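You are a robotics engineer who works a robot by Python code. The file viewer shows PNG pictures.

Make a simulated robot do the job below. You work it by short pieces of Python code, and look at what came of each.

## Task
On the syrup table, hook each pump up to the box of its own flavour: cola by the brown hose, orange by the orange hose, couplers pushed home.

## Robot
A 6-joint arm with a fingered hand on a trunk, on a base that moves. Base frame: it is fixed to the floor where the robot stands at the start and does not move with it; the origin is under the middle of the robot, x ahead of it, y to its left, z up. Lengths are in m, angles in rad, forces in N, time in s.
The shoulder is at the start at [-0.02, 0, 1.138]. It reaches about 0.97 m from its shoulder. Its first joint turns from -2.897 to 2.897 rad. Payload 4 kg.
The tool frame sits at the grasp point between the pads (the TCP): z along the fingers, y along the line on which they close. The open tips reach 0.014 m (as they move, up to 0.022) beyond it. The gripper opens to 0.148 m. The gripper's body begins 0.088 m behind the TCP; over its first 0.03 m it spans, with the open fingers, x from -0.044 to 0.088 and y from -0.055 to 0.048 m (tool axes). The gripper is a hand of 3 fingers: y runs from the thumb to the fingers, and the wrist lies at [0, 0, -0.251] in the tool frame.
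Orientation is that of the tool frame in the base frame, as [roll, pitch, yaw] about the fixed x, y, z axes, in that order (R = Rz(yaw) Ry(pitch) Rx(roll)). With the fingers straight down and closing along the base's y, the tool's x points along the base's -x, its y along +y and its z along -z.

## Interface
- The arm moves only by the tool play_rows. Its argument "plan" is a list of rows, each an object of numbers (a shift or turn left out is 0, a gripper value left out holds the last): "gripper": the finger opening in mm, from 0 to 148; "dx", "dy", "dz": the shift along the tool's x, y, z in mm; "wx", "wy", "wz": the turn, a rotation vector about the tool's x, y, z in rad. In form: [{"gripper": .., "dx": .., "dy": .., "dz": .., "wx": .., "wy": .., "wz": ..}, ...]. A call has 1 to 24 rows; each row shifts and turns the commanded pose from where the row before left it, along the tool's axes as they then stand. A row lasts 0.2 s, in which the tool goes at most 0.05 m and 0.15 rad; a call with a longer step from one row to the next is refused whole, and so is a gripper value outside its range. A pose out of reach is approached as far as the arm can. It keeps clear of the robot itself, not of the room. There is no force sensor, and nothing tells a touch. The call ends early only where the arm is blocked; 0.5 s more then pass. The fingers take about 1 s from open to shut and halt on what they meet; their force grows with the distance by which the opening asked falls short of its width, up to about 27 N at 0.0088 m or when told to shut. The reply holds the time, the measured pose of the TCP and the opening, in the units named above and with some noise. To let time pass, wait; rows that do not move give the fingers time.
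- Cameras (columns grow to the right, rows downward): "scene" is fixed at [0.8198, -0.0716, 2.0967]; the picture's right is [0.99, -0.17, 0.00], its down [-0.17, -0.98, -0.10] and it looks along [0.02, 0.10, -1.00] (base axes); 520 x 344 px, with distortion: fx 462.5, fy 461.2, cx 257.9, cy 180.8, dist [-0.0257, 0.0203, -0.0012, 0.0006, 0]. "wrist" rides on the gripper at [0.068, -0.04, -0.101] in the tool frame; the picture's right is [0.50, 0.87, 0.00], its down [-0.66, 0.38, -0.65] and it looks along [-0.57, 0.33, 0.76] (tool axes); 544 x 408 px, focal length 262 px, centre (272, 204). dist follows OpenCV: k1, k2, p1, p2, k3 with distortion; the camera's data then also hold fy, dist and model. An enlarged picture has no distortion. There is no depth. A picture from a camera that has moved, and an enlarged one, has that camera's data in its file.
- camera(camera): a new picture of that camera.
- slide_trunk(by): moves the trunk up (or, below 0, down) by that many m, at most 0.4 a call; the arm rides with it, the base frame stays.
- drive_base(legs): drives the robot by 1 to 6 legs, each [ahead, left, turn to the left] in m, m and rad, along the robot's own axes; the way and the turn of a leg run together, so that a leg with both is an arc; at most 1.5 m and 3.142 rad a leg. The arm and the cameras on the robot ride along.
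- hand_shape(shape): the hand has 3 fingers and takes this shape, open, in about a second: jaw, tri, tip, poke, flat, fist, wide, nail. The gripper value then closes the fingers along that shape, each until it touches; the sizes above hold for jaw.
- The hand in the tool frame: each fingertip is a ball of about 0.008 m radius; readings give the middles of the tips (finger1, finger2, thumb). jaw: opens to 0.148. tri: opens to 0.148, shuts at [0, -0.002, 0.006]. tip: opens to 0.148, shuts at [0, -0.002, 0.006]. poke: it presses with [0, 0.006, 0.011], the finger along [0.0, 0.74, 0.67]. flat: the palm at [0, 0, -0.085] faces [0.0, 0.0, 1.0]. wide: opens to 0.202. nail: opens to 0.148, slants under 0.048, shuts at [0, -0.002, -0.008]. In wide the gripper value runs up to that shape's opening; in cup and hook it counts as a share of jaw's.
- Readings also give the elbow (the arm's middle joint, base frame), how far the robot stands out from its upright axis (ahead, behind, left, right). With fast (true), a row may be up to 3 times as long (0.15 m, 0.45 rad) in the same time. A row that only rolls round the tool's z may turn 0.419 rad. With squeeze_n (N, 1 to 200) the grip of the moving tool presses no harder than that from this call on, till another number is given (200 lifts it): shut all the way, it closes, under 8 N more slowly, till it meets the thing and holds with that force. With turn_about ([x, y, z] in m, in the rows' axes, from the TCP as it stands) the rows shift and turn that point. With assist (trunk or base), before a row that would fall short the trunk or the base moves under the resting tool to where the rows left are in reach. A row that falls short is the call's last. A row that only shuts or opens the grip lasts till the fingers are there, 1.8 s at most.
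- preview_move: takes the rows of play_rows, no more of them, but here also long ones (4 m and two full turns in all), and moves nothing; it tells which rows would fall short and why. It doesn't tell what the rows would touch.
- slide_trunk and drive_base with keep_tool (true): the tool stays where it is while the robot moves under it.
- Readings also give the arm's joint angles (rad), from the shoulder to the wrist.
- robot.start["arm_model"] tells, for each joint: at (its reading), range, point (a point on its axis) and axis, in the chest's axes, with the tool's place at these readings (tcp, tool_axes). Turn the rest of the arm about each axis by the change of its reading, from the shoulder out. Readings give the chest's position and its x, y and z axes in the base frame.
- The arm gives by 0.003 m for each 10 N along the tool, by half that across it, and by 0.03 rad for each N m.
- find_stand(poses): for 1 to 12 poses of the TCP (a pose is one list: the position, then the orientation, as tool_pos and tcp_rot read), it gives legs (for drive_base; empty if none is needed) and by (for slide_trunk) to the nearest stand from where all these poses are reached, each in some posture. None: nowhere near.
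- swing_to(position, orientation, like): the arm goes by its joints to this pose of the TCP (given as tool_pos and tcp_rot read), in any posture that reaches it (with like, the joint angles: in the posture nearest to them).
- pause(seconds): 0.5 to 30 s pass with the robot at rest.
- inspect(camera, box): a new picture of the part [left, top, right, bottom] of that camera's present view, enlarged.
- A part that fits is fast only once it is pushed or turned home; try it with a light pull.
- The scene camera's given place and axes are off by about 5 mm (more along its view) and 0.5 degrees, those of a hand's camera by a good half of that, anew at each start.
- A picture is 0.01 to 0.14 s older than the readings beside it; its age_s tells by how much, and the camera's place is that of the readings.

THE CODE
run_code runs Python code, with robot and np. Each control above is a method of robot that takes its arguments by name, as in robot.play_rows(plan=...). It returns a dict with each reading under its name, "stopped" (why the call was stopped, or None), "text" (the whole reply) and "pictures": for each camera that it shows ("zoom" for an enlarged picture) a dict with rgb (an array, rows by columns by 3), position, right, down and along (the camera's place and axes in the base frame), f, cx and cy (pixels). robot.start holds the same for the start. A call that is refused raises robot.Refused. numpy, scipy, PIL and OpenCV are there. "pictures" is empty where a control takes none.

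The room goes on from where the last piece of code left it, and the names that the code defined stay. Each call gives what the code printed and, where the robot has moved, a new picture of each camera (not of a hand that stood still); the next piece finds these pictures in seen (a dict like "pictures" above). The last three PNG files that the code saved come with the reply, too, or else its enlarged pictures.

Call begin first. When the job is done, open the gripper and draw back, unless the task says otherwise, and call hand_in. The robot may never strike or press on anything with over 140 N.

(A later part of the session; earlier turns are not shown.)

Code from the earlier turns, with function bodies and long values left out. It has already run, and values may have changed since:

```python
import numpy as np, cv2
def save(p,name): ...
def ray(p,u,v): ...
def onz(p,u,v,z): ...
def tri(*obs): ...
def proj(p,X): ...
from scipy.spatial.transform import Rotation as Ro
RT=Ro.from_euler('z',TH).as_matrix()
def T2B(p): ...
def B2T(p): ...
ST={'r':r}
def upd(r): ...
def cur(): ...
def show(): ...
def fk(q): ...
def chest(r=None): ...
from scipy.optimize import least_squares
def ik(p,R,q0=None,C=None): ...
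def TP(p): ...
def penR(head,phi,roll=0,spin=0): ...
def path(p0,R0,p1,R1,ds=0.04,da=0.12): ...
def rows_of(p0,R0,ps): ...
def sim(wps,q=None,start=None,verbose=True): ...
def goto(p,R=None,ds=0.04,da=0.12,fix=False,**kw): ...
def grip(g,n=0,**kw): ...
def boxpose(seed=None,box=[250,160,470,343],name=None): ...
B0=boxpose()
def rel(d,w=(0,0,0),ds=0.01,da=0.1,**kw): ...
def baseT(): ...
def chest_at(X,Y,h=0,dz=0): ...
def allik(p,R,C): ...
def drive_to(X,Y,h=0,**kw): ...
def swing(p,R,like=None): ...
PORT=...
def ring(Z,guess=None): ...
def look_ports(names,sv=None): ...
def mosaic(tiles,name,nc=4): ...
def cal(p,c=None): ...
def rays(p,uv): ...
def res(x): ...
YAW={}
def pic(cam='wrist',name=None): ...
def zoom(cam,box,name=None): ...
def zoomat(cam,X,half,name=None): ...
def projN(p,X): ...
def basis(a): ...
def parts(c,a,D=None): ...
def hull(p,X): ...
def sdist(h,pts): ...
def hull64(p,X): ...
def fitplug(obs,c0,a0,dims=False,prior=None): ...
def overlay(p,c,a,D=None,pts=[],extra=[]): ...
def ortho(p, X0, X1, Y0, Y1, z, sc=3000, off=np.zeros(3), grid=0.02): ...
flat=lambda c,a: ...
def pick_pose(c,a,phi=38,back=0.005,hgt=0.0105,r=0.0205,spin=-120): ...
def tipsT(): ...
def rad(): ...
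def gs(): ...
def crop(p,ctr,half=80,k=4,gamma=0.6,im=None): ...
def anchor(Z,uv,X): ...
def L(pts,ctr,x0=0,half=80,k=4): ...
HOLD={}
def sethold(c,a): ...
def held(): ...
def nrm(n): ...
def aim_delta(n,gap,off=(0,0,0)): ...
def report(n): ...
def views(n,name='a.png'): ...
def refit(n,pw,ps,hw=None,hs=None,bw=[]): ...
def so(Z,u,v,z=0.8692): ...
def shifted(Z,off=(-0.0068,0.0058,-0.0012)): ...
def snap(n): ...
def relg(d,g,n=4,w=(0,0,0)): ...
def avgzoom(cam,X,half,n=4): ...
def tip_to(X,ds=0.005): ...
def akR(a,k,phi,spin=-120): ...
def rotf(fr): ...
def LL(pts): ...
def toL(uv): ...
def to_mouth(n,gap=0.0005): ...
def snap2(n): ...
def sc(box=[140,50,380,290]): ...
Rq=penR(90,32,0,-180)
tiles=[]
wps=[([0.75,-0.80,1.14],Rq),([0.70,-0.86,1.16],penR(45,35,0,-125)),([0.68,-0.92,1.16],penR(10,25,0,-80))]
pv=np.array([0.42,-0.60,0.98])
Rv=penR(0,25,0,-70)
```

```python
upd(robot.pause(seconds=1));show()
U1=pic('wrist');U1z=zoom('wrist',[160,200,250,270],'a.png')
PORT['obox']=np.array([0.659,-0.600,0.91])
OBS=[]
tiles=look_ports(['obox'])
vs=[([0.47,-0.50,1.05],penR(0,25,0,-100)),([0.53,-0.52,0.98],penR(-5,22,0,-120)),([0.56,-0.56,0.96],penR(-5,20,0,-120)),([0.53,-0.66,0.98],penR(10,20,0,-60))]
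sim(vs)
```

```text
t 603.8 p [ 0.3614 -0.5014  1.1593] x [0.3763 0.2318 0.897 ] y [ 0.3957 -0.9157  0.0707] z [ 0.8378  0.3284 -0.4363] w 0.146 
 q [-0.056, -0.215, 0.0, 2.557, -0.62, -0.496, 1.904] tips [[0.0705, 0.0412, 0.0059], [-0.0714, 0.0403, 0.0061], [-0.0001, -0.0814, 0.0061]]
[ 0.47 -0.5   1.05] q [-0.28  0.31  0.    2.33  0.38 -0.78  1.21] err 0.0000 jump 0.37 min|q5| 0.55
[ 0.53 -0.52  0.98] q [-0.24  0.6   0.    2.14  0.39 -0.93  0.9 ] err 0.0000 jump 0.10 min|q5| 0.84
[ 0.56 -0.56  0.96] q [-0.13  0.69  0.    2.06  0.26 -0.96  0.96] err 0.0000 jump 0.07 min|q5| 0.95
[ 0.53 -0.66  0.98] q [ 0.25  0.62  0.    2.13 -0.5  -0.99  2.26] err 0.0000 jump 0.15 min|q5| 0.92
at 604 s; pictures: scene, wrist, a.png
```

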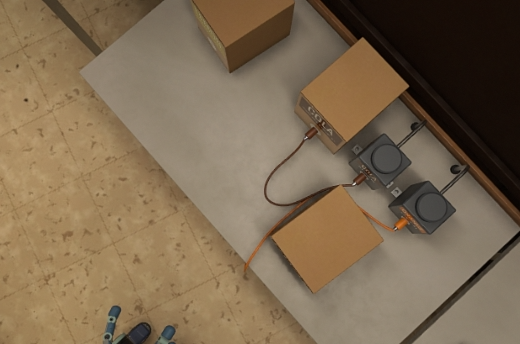

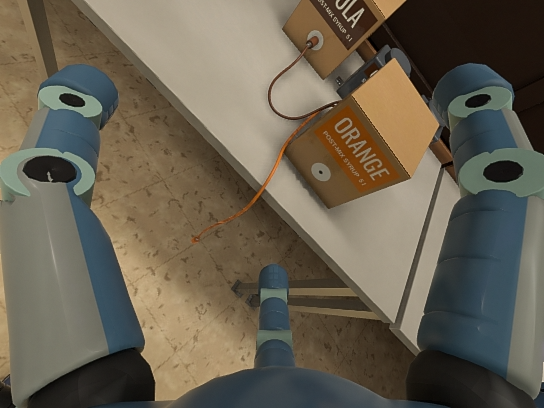

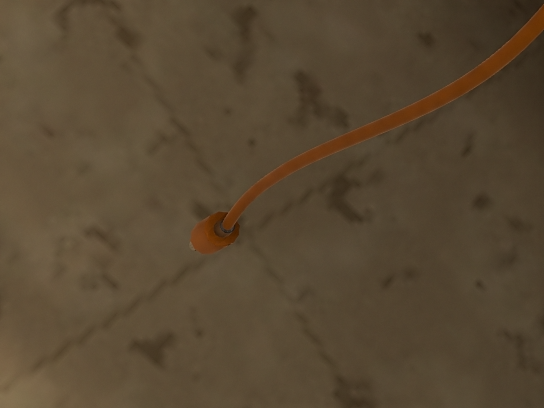

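```python
vs[2]=([0.56,-0.56,0.985],penR(-5,20,0,-120))
UU=[]
for p,R in vs:
    goto(p,R,ds=0.025,da=0.08);upd(robot.pause(seconds=0.6));tiles+=look_ports(['obox']);UU.append(pic('wrist'))
mosaic(tiles,'a.png',5);mosaic([np.asarray(u['rgb']).astype(np.uint8) for u in UU],'b.png',2)
def fitring(obs,X0,rad=0.021):
    def res(x):
        X=x[:3];yaw=x[3];e=x[4:].reshape(-1,6);out=[(e[:,:3]/0.0007).ravel(),(e[:,3:]/0.002).ravel()]
        n=np.array([np.cos(yaw),np.sin(yaw),0])
        for o,ee in zip(obs,e):
            Z=cal(o['Z'],ee);ct=o['cont'][np.linspace(0,len(o['cont'])-1,17).astype(int)[:-1]]
            d=rays(Z,ct);t=((X-Z['position'])@n)/(d@n);Pp=Z['position']+d*t[:,None]
            out.append((np.linalg.norm(Pp-X,axis=1)-rad)/0.0003)
        return np.concatenate(out)
    s=least_squares(res,np.r_[X0,0,np.zeros(6*len(obs))],x_scale=0.001);return s.x[:3],s.x[3],s.cost
X,y,cst=fitring(OBS,PORT['obox']);print(len(OBS),X,np.degrees(y),cst,tri(*[(x['Z'],*x['uv']) for x in OBS]))
PORT['obox']=X;YAW['obox']=y
```

```text
5 [ 0.6573 -0.6005  0.9077] -3.753908075946984 54.748347578772595 (array([ 0.6545, -0.5991,  0.9102]), [0.0003, 0.0002, 0.0006, 0.0004, 0.0001])
at 613 s; pictures: scene, wrist, a.png, b.png
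```

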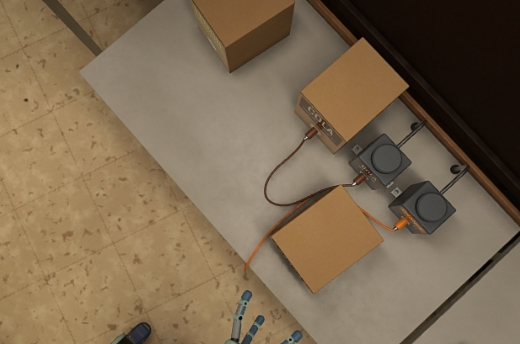

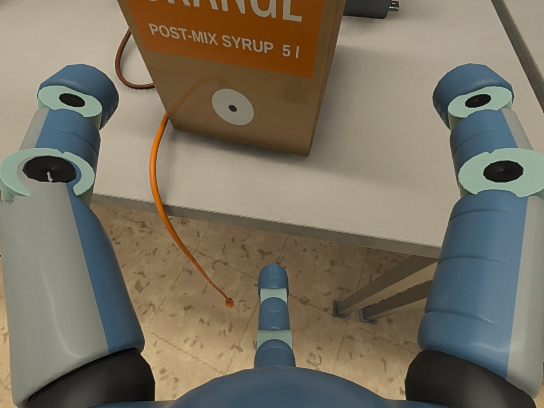

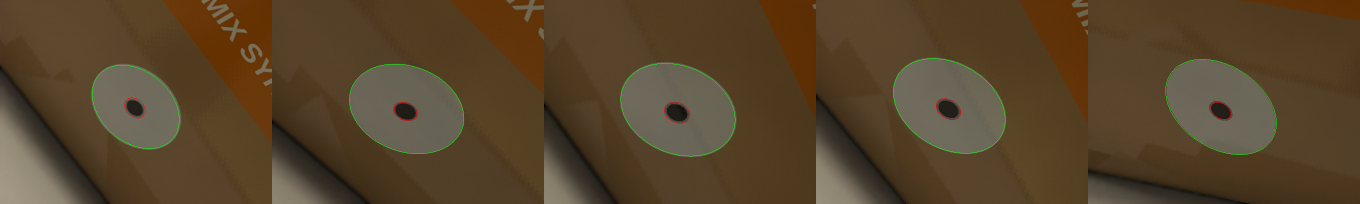

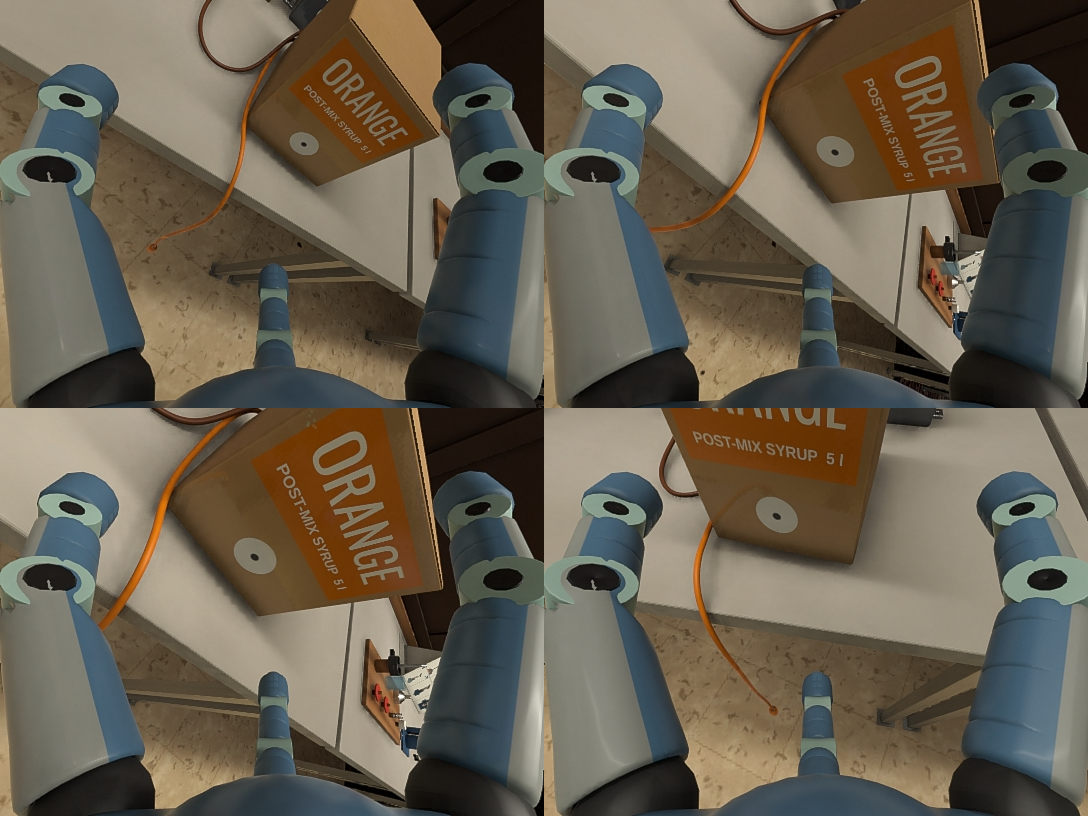

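```python
PORT['obox']=np.array([0.6548,-0.5993,0.910])
ch_,e=tri((U1,195.5,238.5),(UU[0],153,246),(UU[3],229,302));print(ch_,e)
Rh=akR([0,0,-1],[-1,0,0],33)
print(ST['r']['trunk travel left (down, up)'])
for XY in [(0.05,-0.35),(0.1,-0.3),(0.1,-0.45)]:
  for dz in [0,-0.15,-0.27]:
    C=chest_at(*XY,dz=dz);print(XY,dz,[np.round(q,2) for q in allik(ch_,Rh,C) if q[5]<0])
kw=lambda p,R:[float(v) for v in np.r_[T2B(p),Ro.from_matrix(RT@R).as_euler('xyz')]]
print(robot.find_stand(poses=[kw(ch_,Rh),kw(ch_+[-0.05,0,0.1],Rh)])['text'])
```

```text
[ 0.5421 -0.5546  0.4269] [0.0016, 0.0017, 0.0018]
[-0.286, 0.03]
(0.05, -0.35) 0 [array([ 0.45,  1.82,  0.  ,  1.07, -0.64, -0.48, -1.86])]
(0.05, -0.35) -0.15 [array([ 0.46,  1.38,  0.  ,  1.62, -0.55, -0.57, -1.98])]
(0.05, -0.35) -0.27 [array([ 0.48,  1.07,  0.  ,  1.89, -0.62, -0.53, -1.92])]
(0.1, -0.3) 0 [array([ 0.59,  1.81,  0.  ,  1.13, -0.76, -0.54, -1.88])]
(0.1, -0.3) -0.15 [array([ 0.61,  1.39,  0.  ,  1.66, -0.68, -0.62, -2.01])]
(0.1, -0.3) -0.27 [array([ 0.63,  1.07,  0.  ,  1.93, -0.75, -0.59, -1.94])]
(0.1, -0.45) 0 [array([ 0.27,  1.77,  0.  ,  1.37, -0.27, -0.7 , -2.1 ])]
(0.1, -0.45) -0.15 [array([ 0.28,  1.37,  0.  ,  1.87, -0.25, -0.79, -2.13])]
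(0.1, -0.45) -0.27 [array([ 0.29,  1.04,  0.  ,  2.15, -0.28, -0.74, -2.11])]
legs: [[0.075, 0.0, 0.0]]
by: -0.2
at 613 s; pictures: scene, wrist
```

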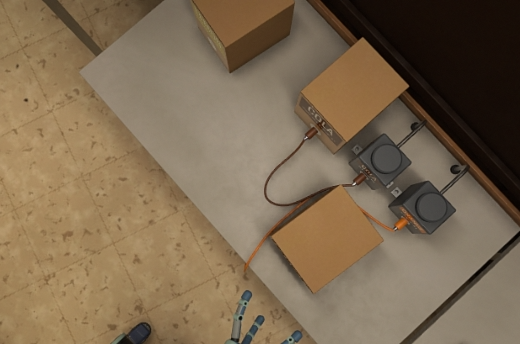

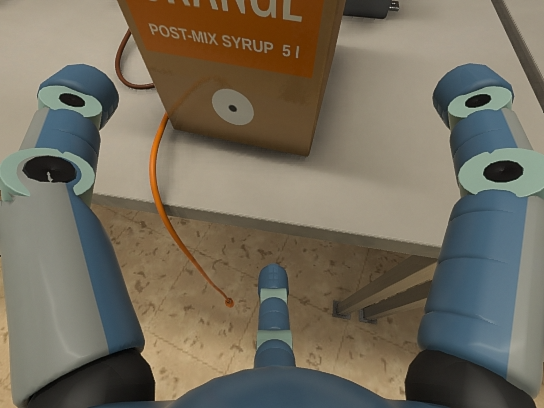

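```python
goto([0.50,-0.62,1.02],penR(10,25,0,-90))
drive_to(-0.25,-0.38)
r=upd(robot.slide_trunk(by=-0.18));print(r['text']);print(chest())
```

```text
base [-0.2516 -0.3837 -0.0028]
time: 620.2
tool_pos: [0.4941, -0.175, 0.8396]
tcp_rot: [-3.138, -1.133, 0.718]
gripper_width: 0.146
shape: tri
fingertips: [[0.0705, 0.0412, 0.0059], [-0.0714, 0.0403, 0.0061], [-0.0001, -0.0814, 0.0061]]
joint angles: [0.164, 0.349, 0.0, 2.206, -0.447, -0.798, 1.784]
elbow: [0.1668, -0.379, 1.2562]
trunk travel left (down, up): [-0.106, 0.21]
robot x, y, heading: [-0.0144, -0.4584, 0.547]
stands out: [0.631, 0.317, 0.35, 0.26]
chest position: [-0.0652, -0.4907, 0.9648]
chest axes: [[0.8319, 0.5126, -0.2126], [-0.5246, 0.8513, 0.0], [0.181, 0.1115, 0.9771]]
[[ 0.9771 -0.0025  0.2126 -0.312 ]
 [ 0.0024  1.      0.0005 -0.3843]
 [-0.2126  0.      0.9771  0.9648]
 [ 0.      0.      0.      1.    ]]
at 620 s; pictures: scene, wrist
```

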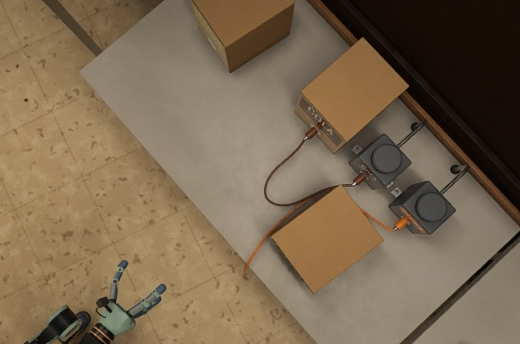

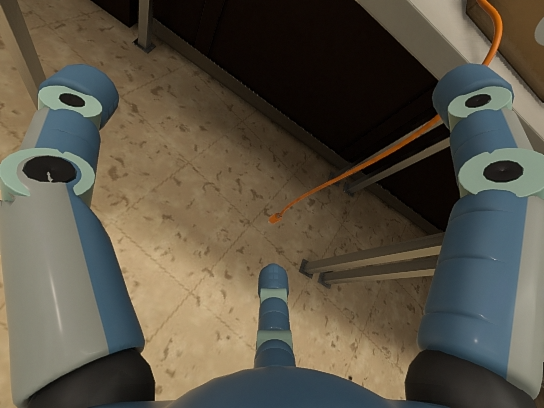

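```python
print(np.abs(penR(0,57,0,-300)-Rh).max())
wps=[([0.28,-0.55,0.75],penR(0,40,0,-190)),([0.20,-0.58,0.58],penR(0,52,0,-270)),([0.14,-0.585,0.46],Rh)]
sim(wps)
C=chest_at(0.05,-0.35);
for p in [ch_+[-0.1,0,0.03],ch_]:
    q,e=ik(p,Rh,[0.46,1.3,0,1.6,-0.55,-0.57,-2],C);print(q,e,((C[:3,:3]@fk(q)[1].T).T+C[:3,3])[[3,4,5]])
```

```text
4.440892098500626e-16
[ 0.28 -0.55  0.75] q [ 0.42  0.48  0.    2.16 -0.65 -0.64  0.16] err 0.0000 jump 0.15 min|q5| 0.64
[ 0.2  -0.58  0.58] q [ 0.5   0.83  0.    2.11 -0.6  -0.7  -1.42] err 0.0000 jump 0.15 min|q5| 0.66
[ 0.14  -0.585  0.46 ] q [ 0.53  1.13  0.    2.   -0.54 -0.78 -2.09] err 0.0000 jump 0.13 min|q5| 0.73
[ 0.5419  1.1412  0.      1.9903 -0.5431 -0.7815 -2.0855] 4.03368496626272e-12 [[ 0.3441 -0.533   1.0121]
 [ 0.3535 -0.5532  0.8973]
 [ 0.3056 -0.5546  0.6672]]
[ 0.433   1.2214  0.      1.6611 -0.587  -0.5628 -1.8919] 8.620230226092565e-10 [[ 0.3631 -0.5023  0.9783]
 [ 0.4003 -0.5294  0.8708]
 [ 0.4056 -0.5546  0.6372]]
at 620 s; pictures: none, as the robot has not moved
```

```python
for p,R in wps: goto(p,R,ds=0.03,da=0.1)
show()
drive_to(0.05,-0.35);upd(robot.pause(seconds=1));show()
G1=pic('wrist')
G1z=zoomat('wrist',ch_,0.06,'a.png')
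```

```text
t 629.0 p [ 0.1408 -0.5831  0.459 ] x [-0.7292 -0.5008 -0.4662] y [-0.4238  0.8655 -0.267 ] z [ 0.5372  0.0028 -0.8434] w 0.146 
 q [0.531, 1.127, 0.0, 2.004, -0.536, -0.773, -2.086] tips [[0.0705, 0.0412, 0.0059], [-0.0714, 0.0403, 0.0061], [-0.0001, -0.0814, 0.0061]]
base [ 0.0549 -0.3497  0.0032]
t 632.2 p [ 0.4446 -0.5474  0.4603] x [-0.7302 -0.4994 -0.4662] y [-0.422   0.8664 -0.267 ] z [ 0.5373  0.0018 -0.8434] w 0.146 
 q [0.529, 1.126, 0.0, 2.004, -0.534, -0.771, -2.082] tips [[0.0705, 0.0412, 0.0059], [-0.0714, 0.0403, 0.0061], [-0.0001, -0.0814, 0.0061]]
at 632 s; pictures: scene, wrist, a.png
```

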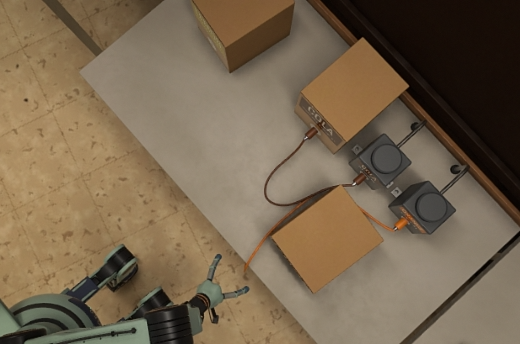

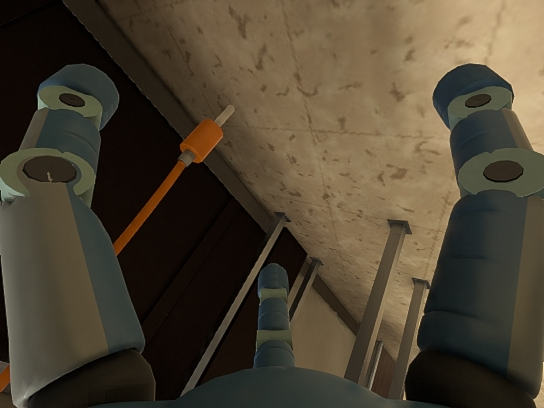

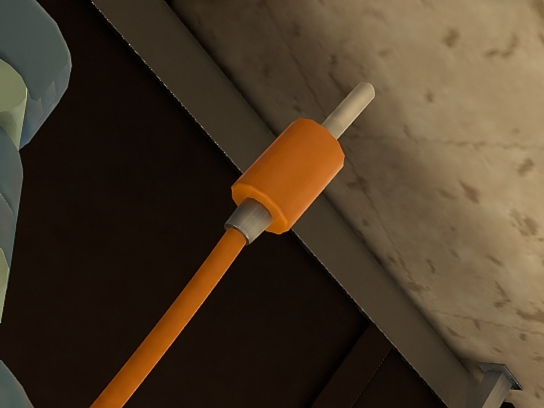

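```python
def ocent(Z):
    im=np.asarray(Z['rgb']).astype(np.uint8);h=cv2.cvtColor(cv2.GaussianBlur(im,(5,5),1),cv2.COLOR_RGB2HSV).astype(int)
    m=((h[...,0]>5)&(h[...,0]<20)&(h[...,1]>185)&(h[...,2]>70)).astype(np.uint8)
    m=cv2.morphologyEx(m,cv2.MORPH_OPEN,cv2.getStructuringElement(cv2.MORPH_ELLIPSE,(41,41)))
    ys,xs=np.nonzero(m);return (xs.mean(),ys.mean()) if len(xs) else None
for i in range(4):
    upd(robot.pause(seconds=0.5));print(ocent(zoomat('wrist',ch_,0.06)))
G1z=zoomat('wrist',ch_,0.06)
goto([0.485,-0.555,0.425],Rh,ds=0.01);upd(robot.pause(seconds=1))
G2z=zoomat('wrist',ch_,0.06,'a.png')
c,e=tri((G1z,*ocent(G1z)),(G2z,*ocent(G2z)),(U1,195.5,238.5),(UU[3],229,302));print(c,e,tri((G1z,*ocent(G1z)),(G2z,*ocent(G2z))))
a=np.array([0,0,-1.]);mosaic([overlay(G1z,c,a),overlay(G2z,c,a)],'a.png',2)
```

```text
(np.float64(293.0326194398682), np.float64(169.09209225700164))
(np.float64(293.0401526464244), np.float64(169.3107682097229))
(np.float64(292.77152263374484), np.float64(169.31028806584362))
(np.float64(292.8), np.float64(169.17147540983606))
[ 0.5442 -0.5547  0.4141] [0.002, 0.0011, 0.002, 0.0027] (array([ 0.5335, -0.56  ,  0.4199]), [0.0006, 0.0006])
at 637 s; pictures: scene, wrist, a.png
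```

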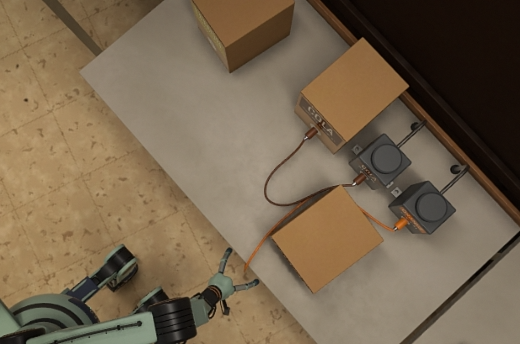

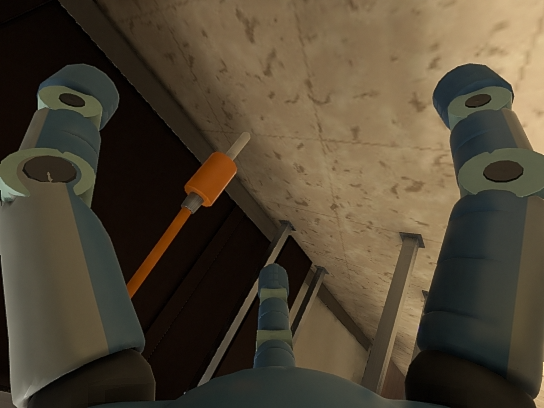

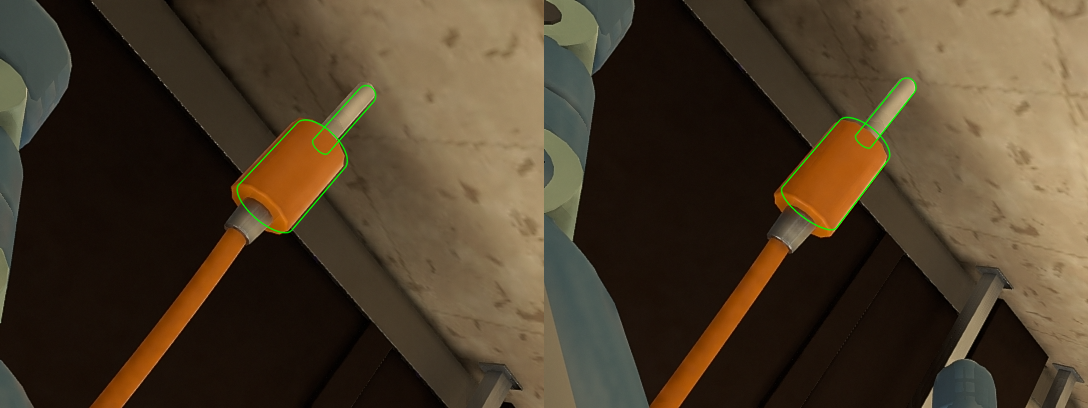

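```python
sh=lambda P:[(u-544,v) for u,v in P]
obs=[(G1z,[(299,118),(314,121),(343,153),(343,164),(315,197),(287,231),(278,233),(232,197),(232,186),(265,151)],[(324,123),(360,84),(369,83),(375,94),(338,137)]),
(G2z,sh([(840,120),(852,118),(889,147),(890,158),(860,198),(832,236),(820,237),(776,208),(775,195),(808,157)]),sh([(868,124),(900,81),(908,77),(916,88),(880,136)]))]
c,a,D,e=fitplug(obs,c,[0,0,-1]);print(c,a,e)
a=np.array([0,0,-1.])
pg=c-a*0.003+np.array([-0.0015,0,0])-Rh@np.array([0,0,0.006]);print(pg)
grip(70,3)
rel(pg+[-0.022,0,0]-cur()[0],ds=0.005);upd(robot.pause(seconds=0.7));t0=overlay(zoomat('wrist',c,0.04),c,a)
rel(pg-cur()[0],ds=0.004);grip(46,3);upd(robot.pause(seconds=0.7));print(c,tipsT())
G3z=zoomat('wrist',c,0.04);mosaic([t0,overlay(G3z,c,a)],'a.png',2)
```

```text
[ 0.5361 -0.5582  0.42  ] [ 0.0134  0.0077 -0.9999] 0.47405052392581176
[ 0.5313 -0.5582  0.428 ]
[ 0.5361 -0.5582  0.42  ] [[ 0.5081 -0.5598  0.4058]
 [ 0.5475 -0.5314  0.4311]
 [ 0.5472 -0.586   0.4313]]
at 646 s; pictures: scene, wrist, a.png
```

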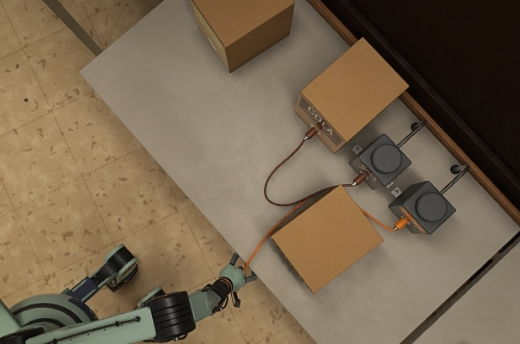

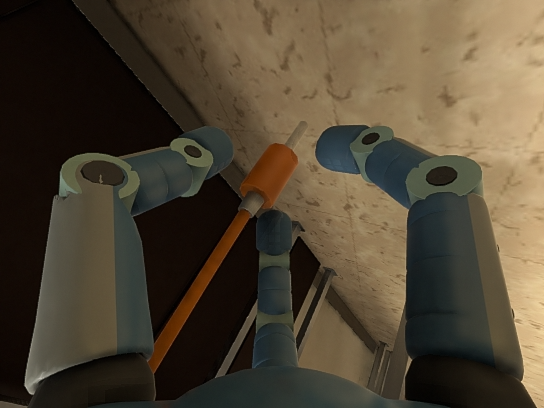

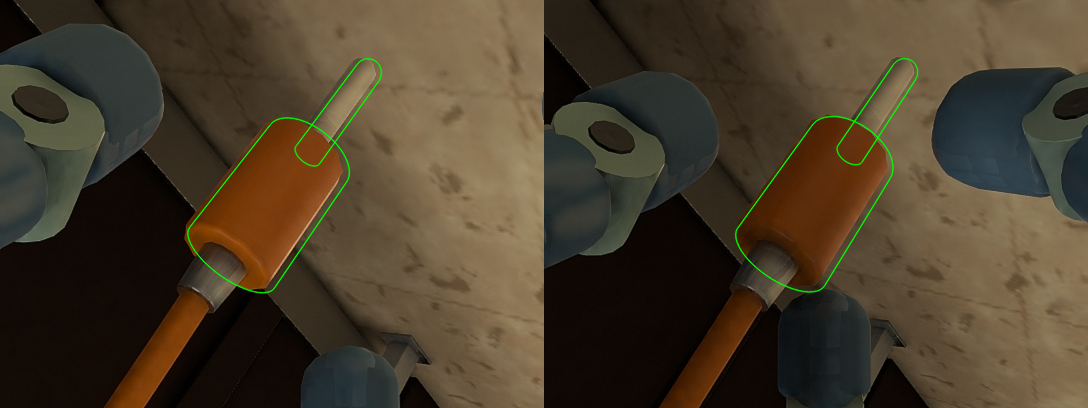

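```python
tiles=[]
for g in [32,24,19,14]:
    grip(g,3);gs();tiles.append(overlay(zoomat('wrist',c,0.04),c,a))
mosaic(tiles,'a.png',2);print(tipsT())
def rotg(fr,R0,yawf=0):
    ax=np.array([1,0,-1.])/np.sqrt(2)
    for s in (1,-1):
        if (Ro.from_rotvec(s*ax*np.pi/2).apply([0,0,-1]))[1]>0: return Ro.from_rotvec(s*ax*np.pi*fr).as_matrix()@R0
wps=[([0.49,-0.52,0.46],rotg(0.08,Rh)),([0.46,-0.42,0.58],rotg(0.3,Rh)),([0.46,-0.38,0.72],rotg(0.55,Rh)),([0.48,-0.42,0.85],rotg(0.8,Rh)),([0.52,-0.52,0.93],penR(0,27,0,-120)),([0.575,-0.593,0.925],penR(-4,23,0,-120))]
sim(wps)
```

```text
w 0.0314 r [0.0238, 0.0247, 0.0241] [[0.0207, 0.0118, 0.0051], [-0.0215, 0.0121, 0.0059], [0.0002, -0.0241, 0.0065]] [ 0.531  -0.5591  0.4279]
w 0.0244 r [0.0172, 0.0201, 0.018] [[0.0143, 0.0096, 0.0052], [-0.0172, 0.0104, 0.0056], [-0.0001, -0.018, 0.0047]] [ 0.531  -0.5591  0.4279]
w 0.0206 r [0.0098, 0.0164, 0.0164] [[0.0086, 0.0046, 0.0031], [-0.0138, 0.0088, 0.0053], [-0.0007, -0.0164, 0.0061]] [ 0.531  -0.5591  0.428 ]
w 0.0202 r [0.0064, 0.0164, 0.0173] [[0.0057, 0.0028, 0.0013], [-0.0138, 0.0088, 0.0053], [0.0005, -0.0173, 0.0049]] [ 0.531  -0.5591  0.4279]
[[ 0.5264 -0.5595  0.4234]
 [ 0.5403 -0.5445  0.4275]
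 [ 0.5406 -0.5743  0.4283]]
[ 0.49 -0.52  0.46] q [ 0.45  1.12  0.    1.92 -0.57 -0.71 -1.72] err 0.0000 jump 0.07 min|q5| 0.63
[ 0.46 -0.42  0.58] q [ 0.34  0.81  0.    2.32 -0.56 -0.88 -1.02] err 0.0000 jump 0.12 min|q5| 0.74
[ 0.46 -0.38  0.72] q [ 0.3   0.43  0.    2.56 -0.59 -0.92 -0.14] err 0.0000 jump 0.13 min|q5| 0.89
[ 0.48 -0.42  0.85] q [ 0.4   0.05  0.    2.57 -0.76 -0.75  0.86] err 0.0043 jump 0.15 min|q5| 0.75
[ 0.52 -0.52  0.93] q [ 0.6   0.01  0.    2.39 -0.91 -0.76  1.63] err 0.0000 jump 0.13 min|q5| 0.76
[ 0.575 -0.593  0.925] q [ 0.65  0.2   0.    2.18 -0.85 -0.79  1.62] err 0.0000 jump 0.07 min|q5| 0.77
at 652 s; pictures: scene, wrist, a.png
```

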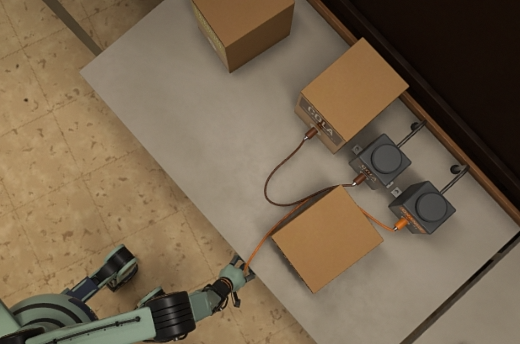

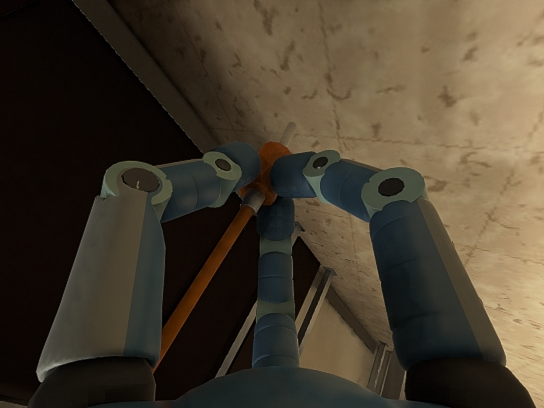

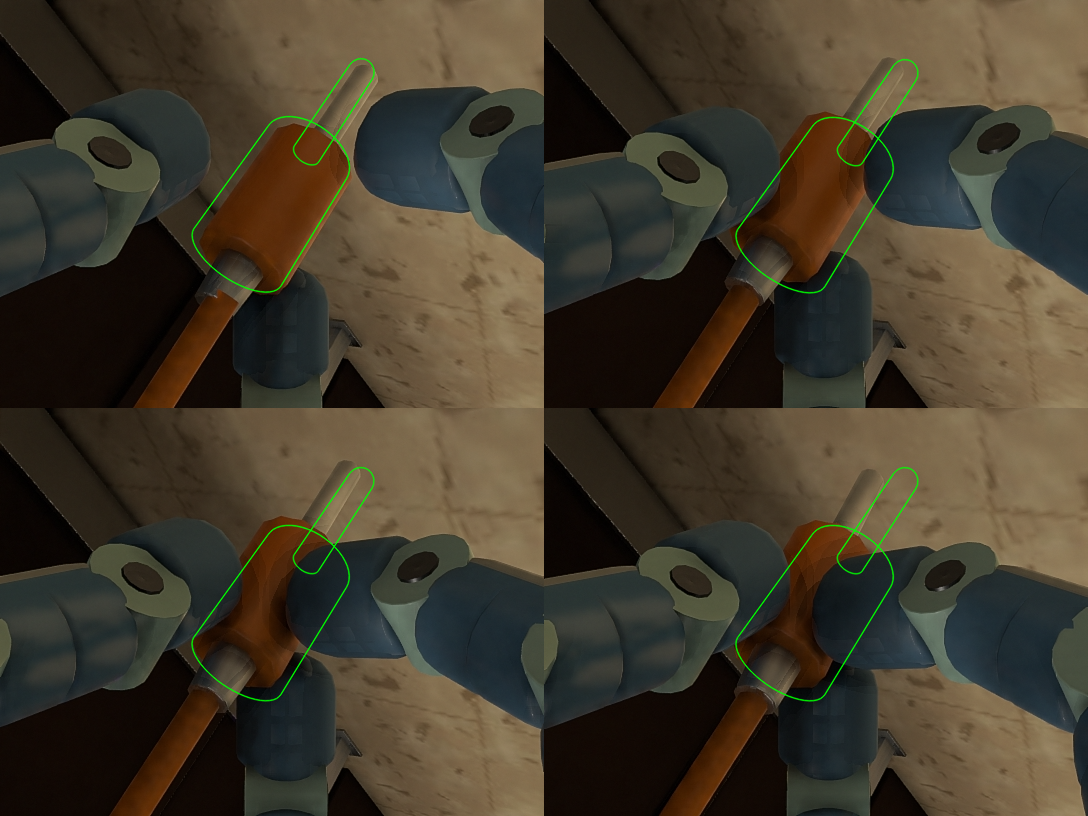

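```python
grip(44,4);upd(robot.pause(seconds=2))
rel([0.006,0,-0.001],ds=0.002);upd(robot.pause(seconds=3))
tiles=[overlay(zoomat('wrist',c,0.04),c,a)]
for g in [33,20,14]:
    grip(g,4);gs();tiles.append(overlay(zoomat('wrist',c,0.04),c,a))
mosaic(tiles,'a.png',2);print(tipsT())
```

```text
w 0.0334 r [0.0243, 0.0244, 0.0251] [[0.0211, 0.012, 0.0059], [-0.0211, 0.0122, 0.005], [-0.0003, -0.0251, 0.0066]] [ 0.535  -0.5585  0.4265]
w 0.0207 r [0.0165, 0.0164, 0.0171] [[0.014, 0.0088, 0.0047], [-0.014, 0.0085, 0.0046], [0.0005, -0.0171, 0.0045]] [ 0.535  -0.5585  0.4266]
w 0.0205 r [0.0149, 0.0151, 0.0148] [[0.0129, 0.0075, 0.0034], [-0.0125, 0.0084, 0.0037], [-0.0001, -0.0148, 0.0048]] [ 0.535  -0.5585  0.4265]
[[ 0.5243 -0.5585  0.4155]
 [ 0.5426 -0.545   0.427 ]
 [ 0.5439 -0.5713  0.4266]]
at 665 s; pictures: scene, wrist, a.png
```

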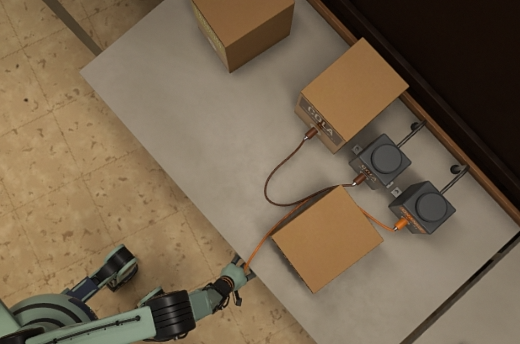

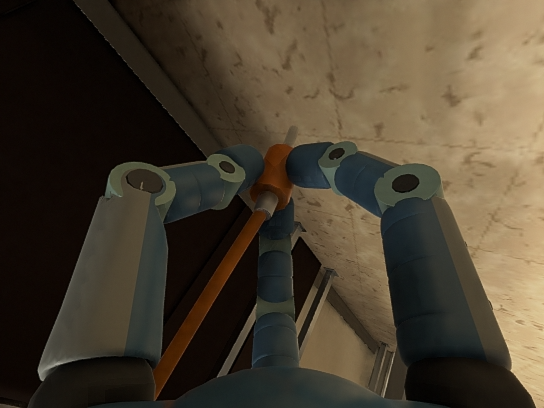

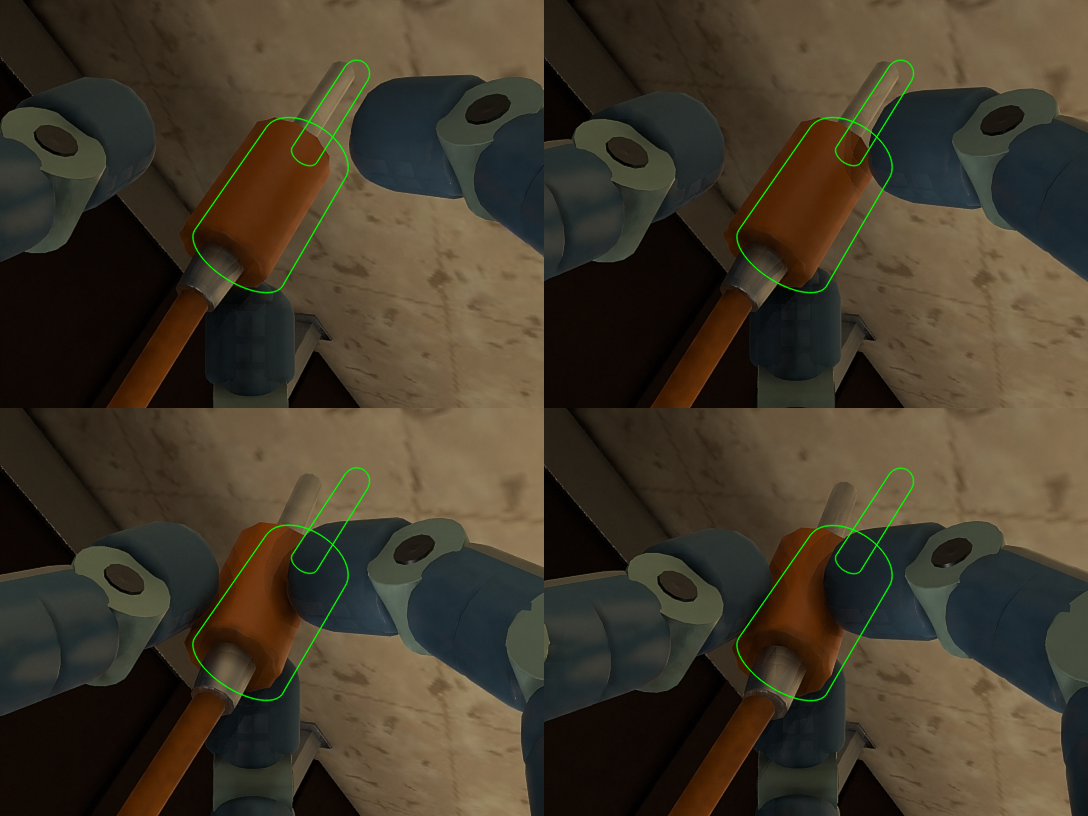

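```python
goto([0.535,-0.54,0.47],rotg(0.06,Rh),ds=0.01,da=0.05);gs()
drive_to(-0.02,-0.35);gs()
wps=[([0.46,-0.43,0.58],rotg(0.3,Rh)),([0.46,-0.38,0.72],rotg(0.55,Rh)),([0.47,-0.42,0.85],rotg(0.8,Rh)),([0.50,-0.51,0.93],penR(0,26,0,-120)),([0.572,-0.593,0.928],penR(-4,20,0,-120))]
sim(wps)
```

```text
w 0.0204 r [0.0149, 0.0151, 0.0147] [[0.0129, 0.0075, 0.0034], [-0.0125, 0.0084, 0.0037], [0.0007, -0.0147, 0.0048]] [ 0.5363 -0.5403  0.4691]
base [-0.023  -0.3505  0.0012]
w 0.0205 r [0.0149, 0.0151, 0.0147] [[0.0129, 0.0075, 0.0034], [-0.0125, 0.0084, 0.0037], [0.0007, -0.0147, 0.0048]] [ 0.459  -0.5432  0.4707]
[ 0.46 -0.43  0.58] q [ 0.31  0.82  0.    2.1  -0.64 -0.7  -0.85] err 0.0000 jump 0.13 min|q5| 0.60
[ 0.46 -0.38  0.72] q [ 0.24  0.47  0.    2.34 -0.62 -0.76 -0.02] err 0.0000 jump 0.13 min|q5| 0.71
[ 0.47 -0.42  0.85] q [ 0.32  0.15  0.    2.38 -0.73 -0.65  0.91] err 0.0000 jump 0.14 min|q5| 0.65
[ 0.5  -0.51  0.93] q [ 0.49  0.09  0.    2.26 -0.8  -0.68  1.6 ] err 0.0000 jump 0.12 min|q5| 0.67
[ 0.572 -0.593  0.928] q [ 0.55  0.32  0.    1.99 -0.76 -0.74  1.6 ] err 0.0000 jump 0.10 min|q5| 0.71
at 667 s; pictures: scene, wrist
```

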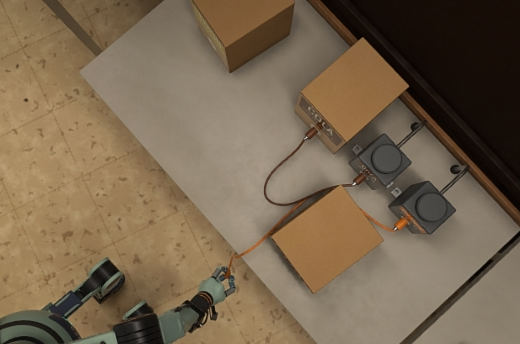

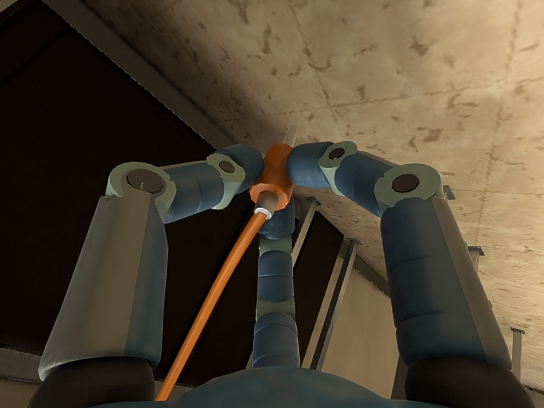

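```python
for i,(p,R) in enumerate(wps[:2]):
    goto(p,R,ds=0.012,da=0.06);gs()
    if i==0: pic('scene','a.png');pic('wrist','b.png')
```

```text
w 0.0202 r [0.0149, 0.0153, 0.0147] [[0.0129, 0.0075, 0.0034], [-0.0126, 0.0086, 0.0045], [0.0007, -0.0147, 0.0048]] [ 0.4603 -0.4283  0.5794]
w 0.0202 r [0.0149, 0.0153, 0.0147] [[0.0129, 0.0075, 0.0034], [-0.0126, 0.0086, 0.0045], [0.0007, -0.0147, 0.0048]] [ 0.4605 -0.381   0.718 ]
at 674 s; pictures: scene, wrist, a.png, b.png
```

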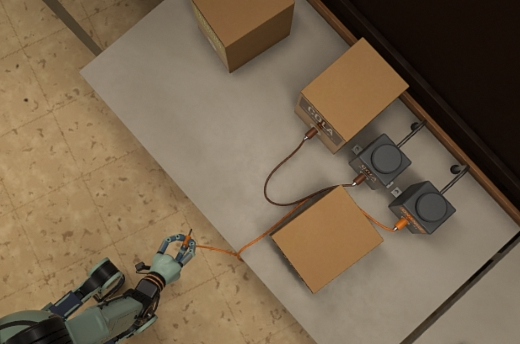

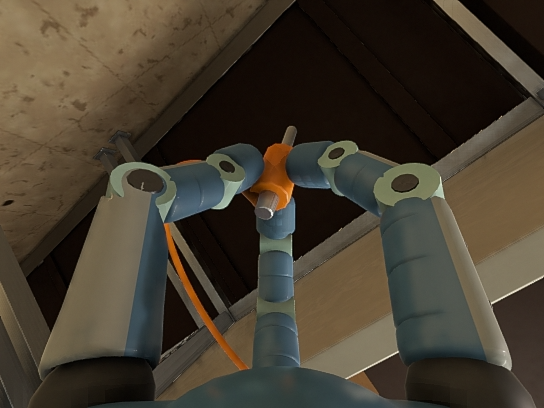

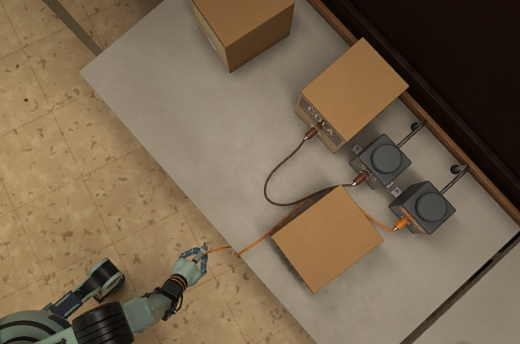

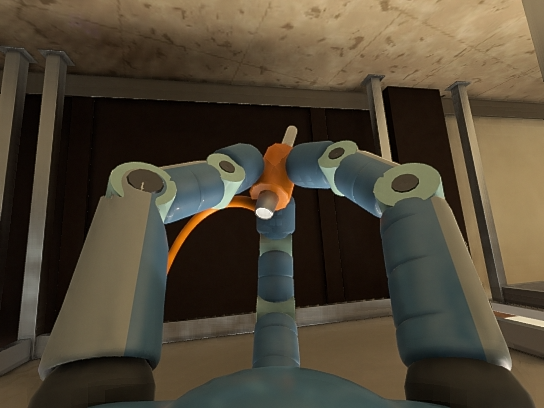

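```python
for i,(p,R) in enumerate(wps[2:]):
    goto(p,R,ds=0.01,da=0.06);gs()
    if i==1: pic('scene','b.png');pic('wrist','c.png')
upd(robot.pause(seconds=1))
HOLD['c']=np.array([0.001,0,0.009]);HOLD['a']=np.array([0.27,0.15,0.951])
Zw,Zs,cw,cs=views('obox');report('obox')
```

```text
w 0.0202 r [0.0149, 0.0158, 0.0147] [[0.0129, 0.0075, 0.0034], [-0.013, 0.0089, 0.0041], [0.0007, -0.0147, 0.0048]] [ 0.4708 -0.4204  0.853 ]
w 0.0202 r [0.0149, 0.0158, 0.0147] [[0.0129, 0.0075, 0.0034], [-0.013, 0.0089, 0.0041], [0.0007, -0.0147, 0.0048]] [ 0.4996 -0.5089  0.9285]
w 0.0199 r [0.0149, 0.0158, 0.0147] [[0.0129, 0.0075, 0.0034], [-0.013, 0.0089, 0.0041], [0.0007, -0.0147, 0.0048]] [ 0.5724 -0.5933  0.9278]
tip rel hole mm: in -29.6 left 1.2 up 13.9 | pitch -1.8 yaw -0.0
at 685 s; pictures: scene, wrist, b.png, c.png, a.png
```

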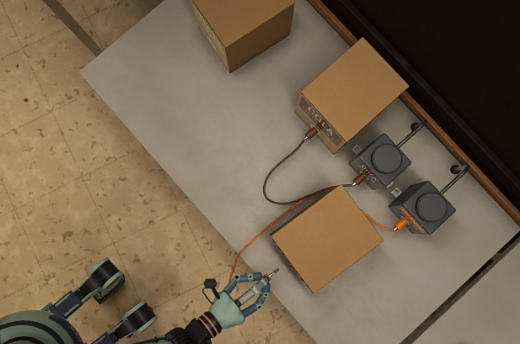

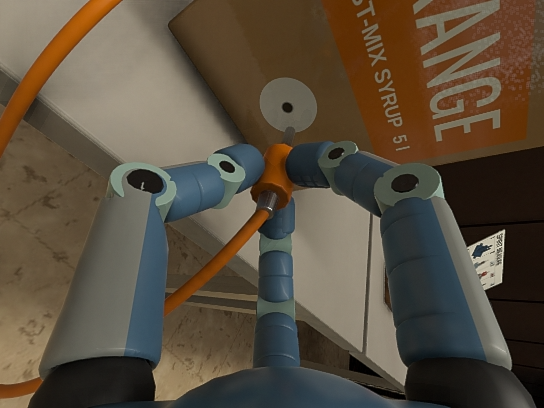

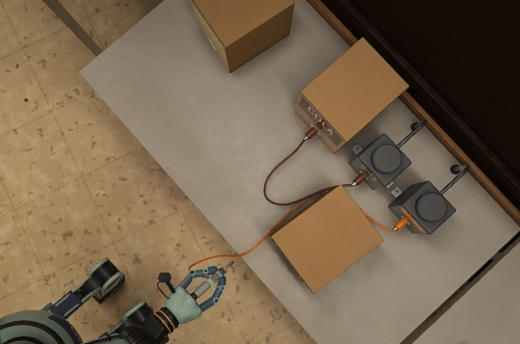

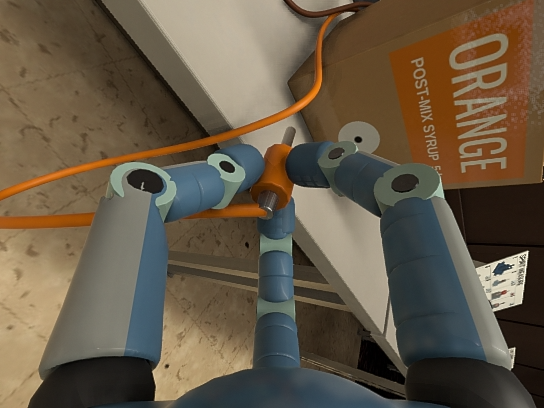

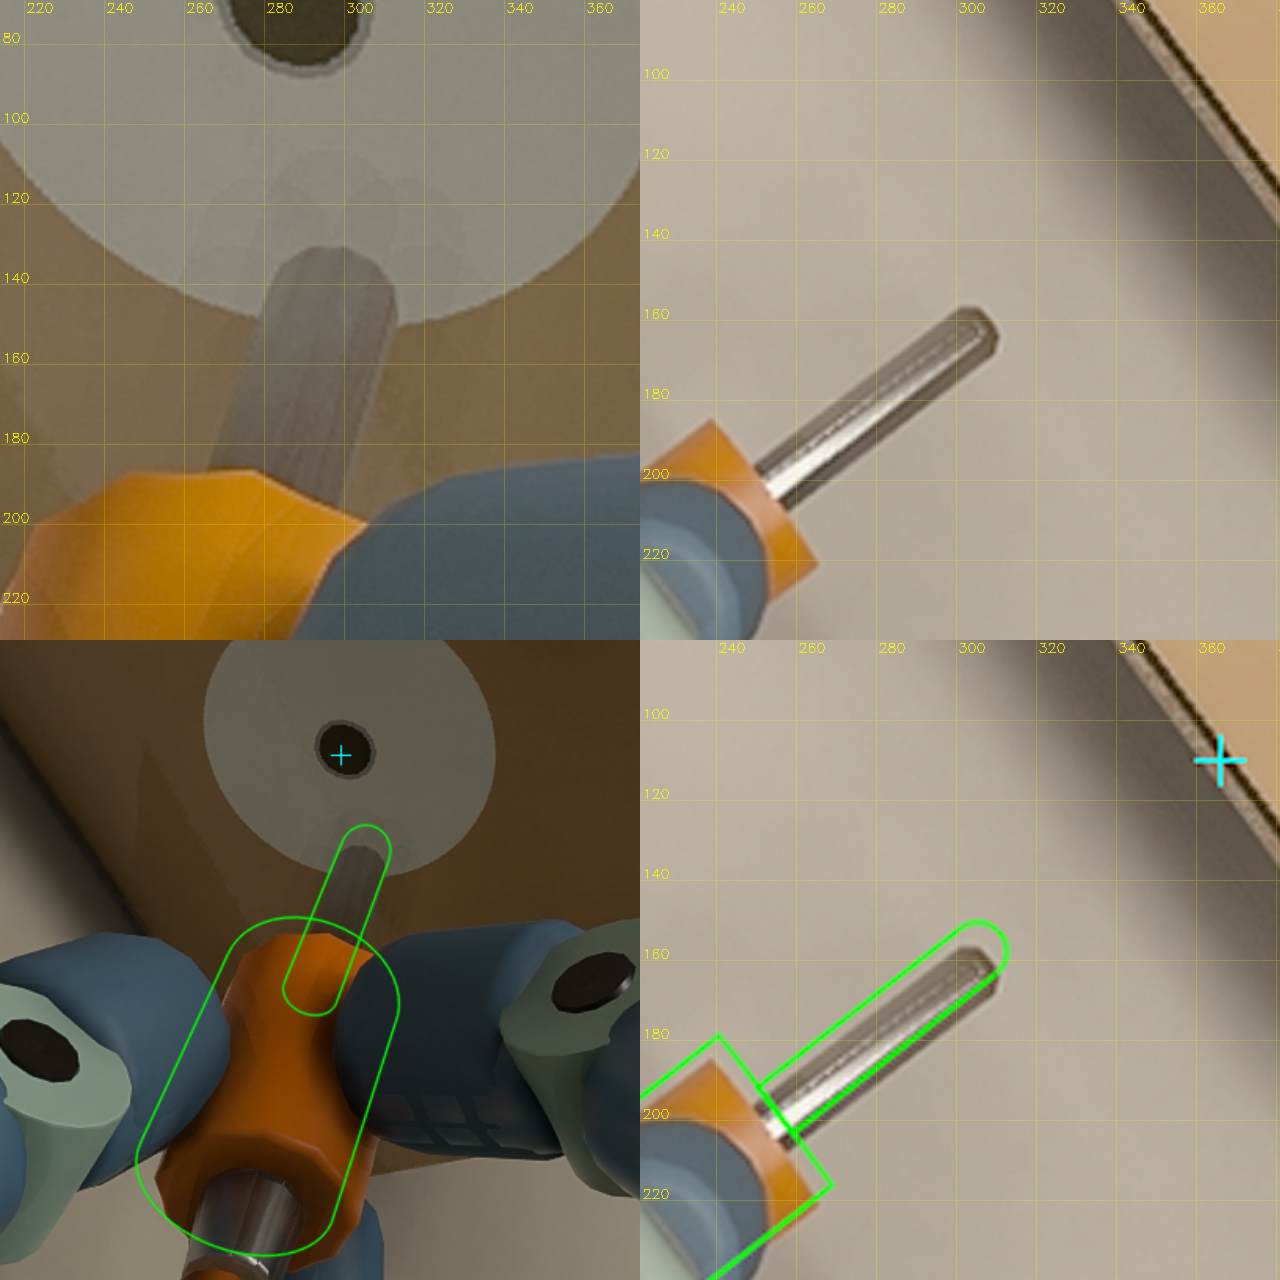

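```python
def refit2(n,pw,ps,hw,face_pt,bw=[],bs=[]):
    nn=nrm(n);lf=np.cross([0,0,1.],nn)
    Zw2=anchor(Zw,L([hw],cw)[0],PORT[n])
    Xf=onz(Zs,*L([face_pt],cs,640)[0],PORT[n][2]);Zs1=shifted(Zs,-nn*((Xf-PORT[n])@nn));print('face shift',-(Xf-PORT[n])@nn)
    best=None;c0,a0=held()
    for s in np.arange(-0.004,0.0041,0.0005):
        obs=[(Zw2,bw,L(pw,cw)),(shifted(Zs1,lf*s),L(bs,cs,640),L(ps,cs,640))]
        c,a,D,e=fitplug(obs,c0,a0,prior=lambda c,a:(c-c0)/0.02)
        if best is None or e<best[0]: best=(e,s,c,a,obs)
    e,s,c,a,obs=best;sethold(c,a);print('rms',e,'lateral shift',s,'c',c,'moved',c-c0);report(n)
    mosaic([cv2.resize(overlay(o[0],c,a,None,o[1]+o[2]),(544,408)) for o in obs],'b.png',2)
hw=toL(LL([(345,749.5)])[0])
refit2('obox',[(208,468),(237,385),(262,315),(275,270),(312,247),(350,248),(388,275),(397,315),(370,410),(340,508)],[(757,468),(860,385),(955,310),(978,307),(998,332),(993,355),(890,432),(790,510)],hw,(1209,120),
 bw=L([(35,525),(130,472),(252,470),(360,522),(0,600)],cw)+LL([(155,1178),(165,1212),(372,1165),(360,1220),(335,1255)]),bs=[(711,419),(818,564),(650,466),(775,598)])
print(HOLD,tipsT())
d,w=aim_delta('obox',0.006);print(d,w);rel(d,w,ds=0.002,da=0.015);upd(robot.pause(seconds=1.0));report('obox');gs()
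Zw,Zs,cw,cs=views('obox')
```

```text
face shift 0.000960175401781379
rms 0.2552272726496906 lateral shift 0.0 c [ 0.5797 -0.5945  0.9259] moved [-0.0013 -0.0013  0.0005]
tip rel hole mm: in -31.0 left -0.5 up 11.6 | pitch -5.5 yaw -0.5
{'c': array([0.0004, 0.0012, 0.0077]), 'a': array([0.213 , 0.1269, 0.9688])} [[ 0.5805 -0.5937  0.9405]
 [ 0.5728 -0.6074  0.9198]
 [ 0.5754 -0.5802  0.9196]]
[ 0.0246 -0.0015 -0.0166] [-0.0062 -0.0952  0.0087]
tip rel hole mm: in -5.7 left -0.2 up 0.0 | pitch -0.5 yaw 0.0
w 0.0199 r [0.0149, 0.0158, 0.0147] [[0.0129, 0.0075, 0.0034], [-0.013, 0.0089, 0.0041], [0.0007, -0.0147, 0.0048]] [ 0.5972 -0.5949  0.9115]
at 689 s; pictures: scene, wrist, b.png, a.png
```

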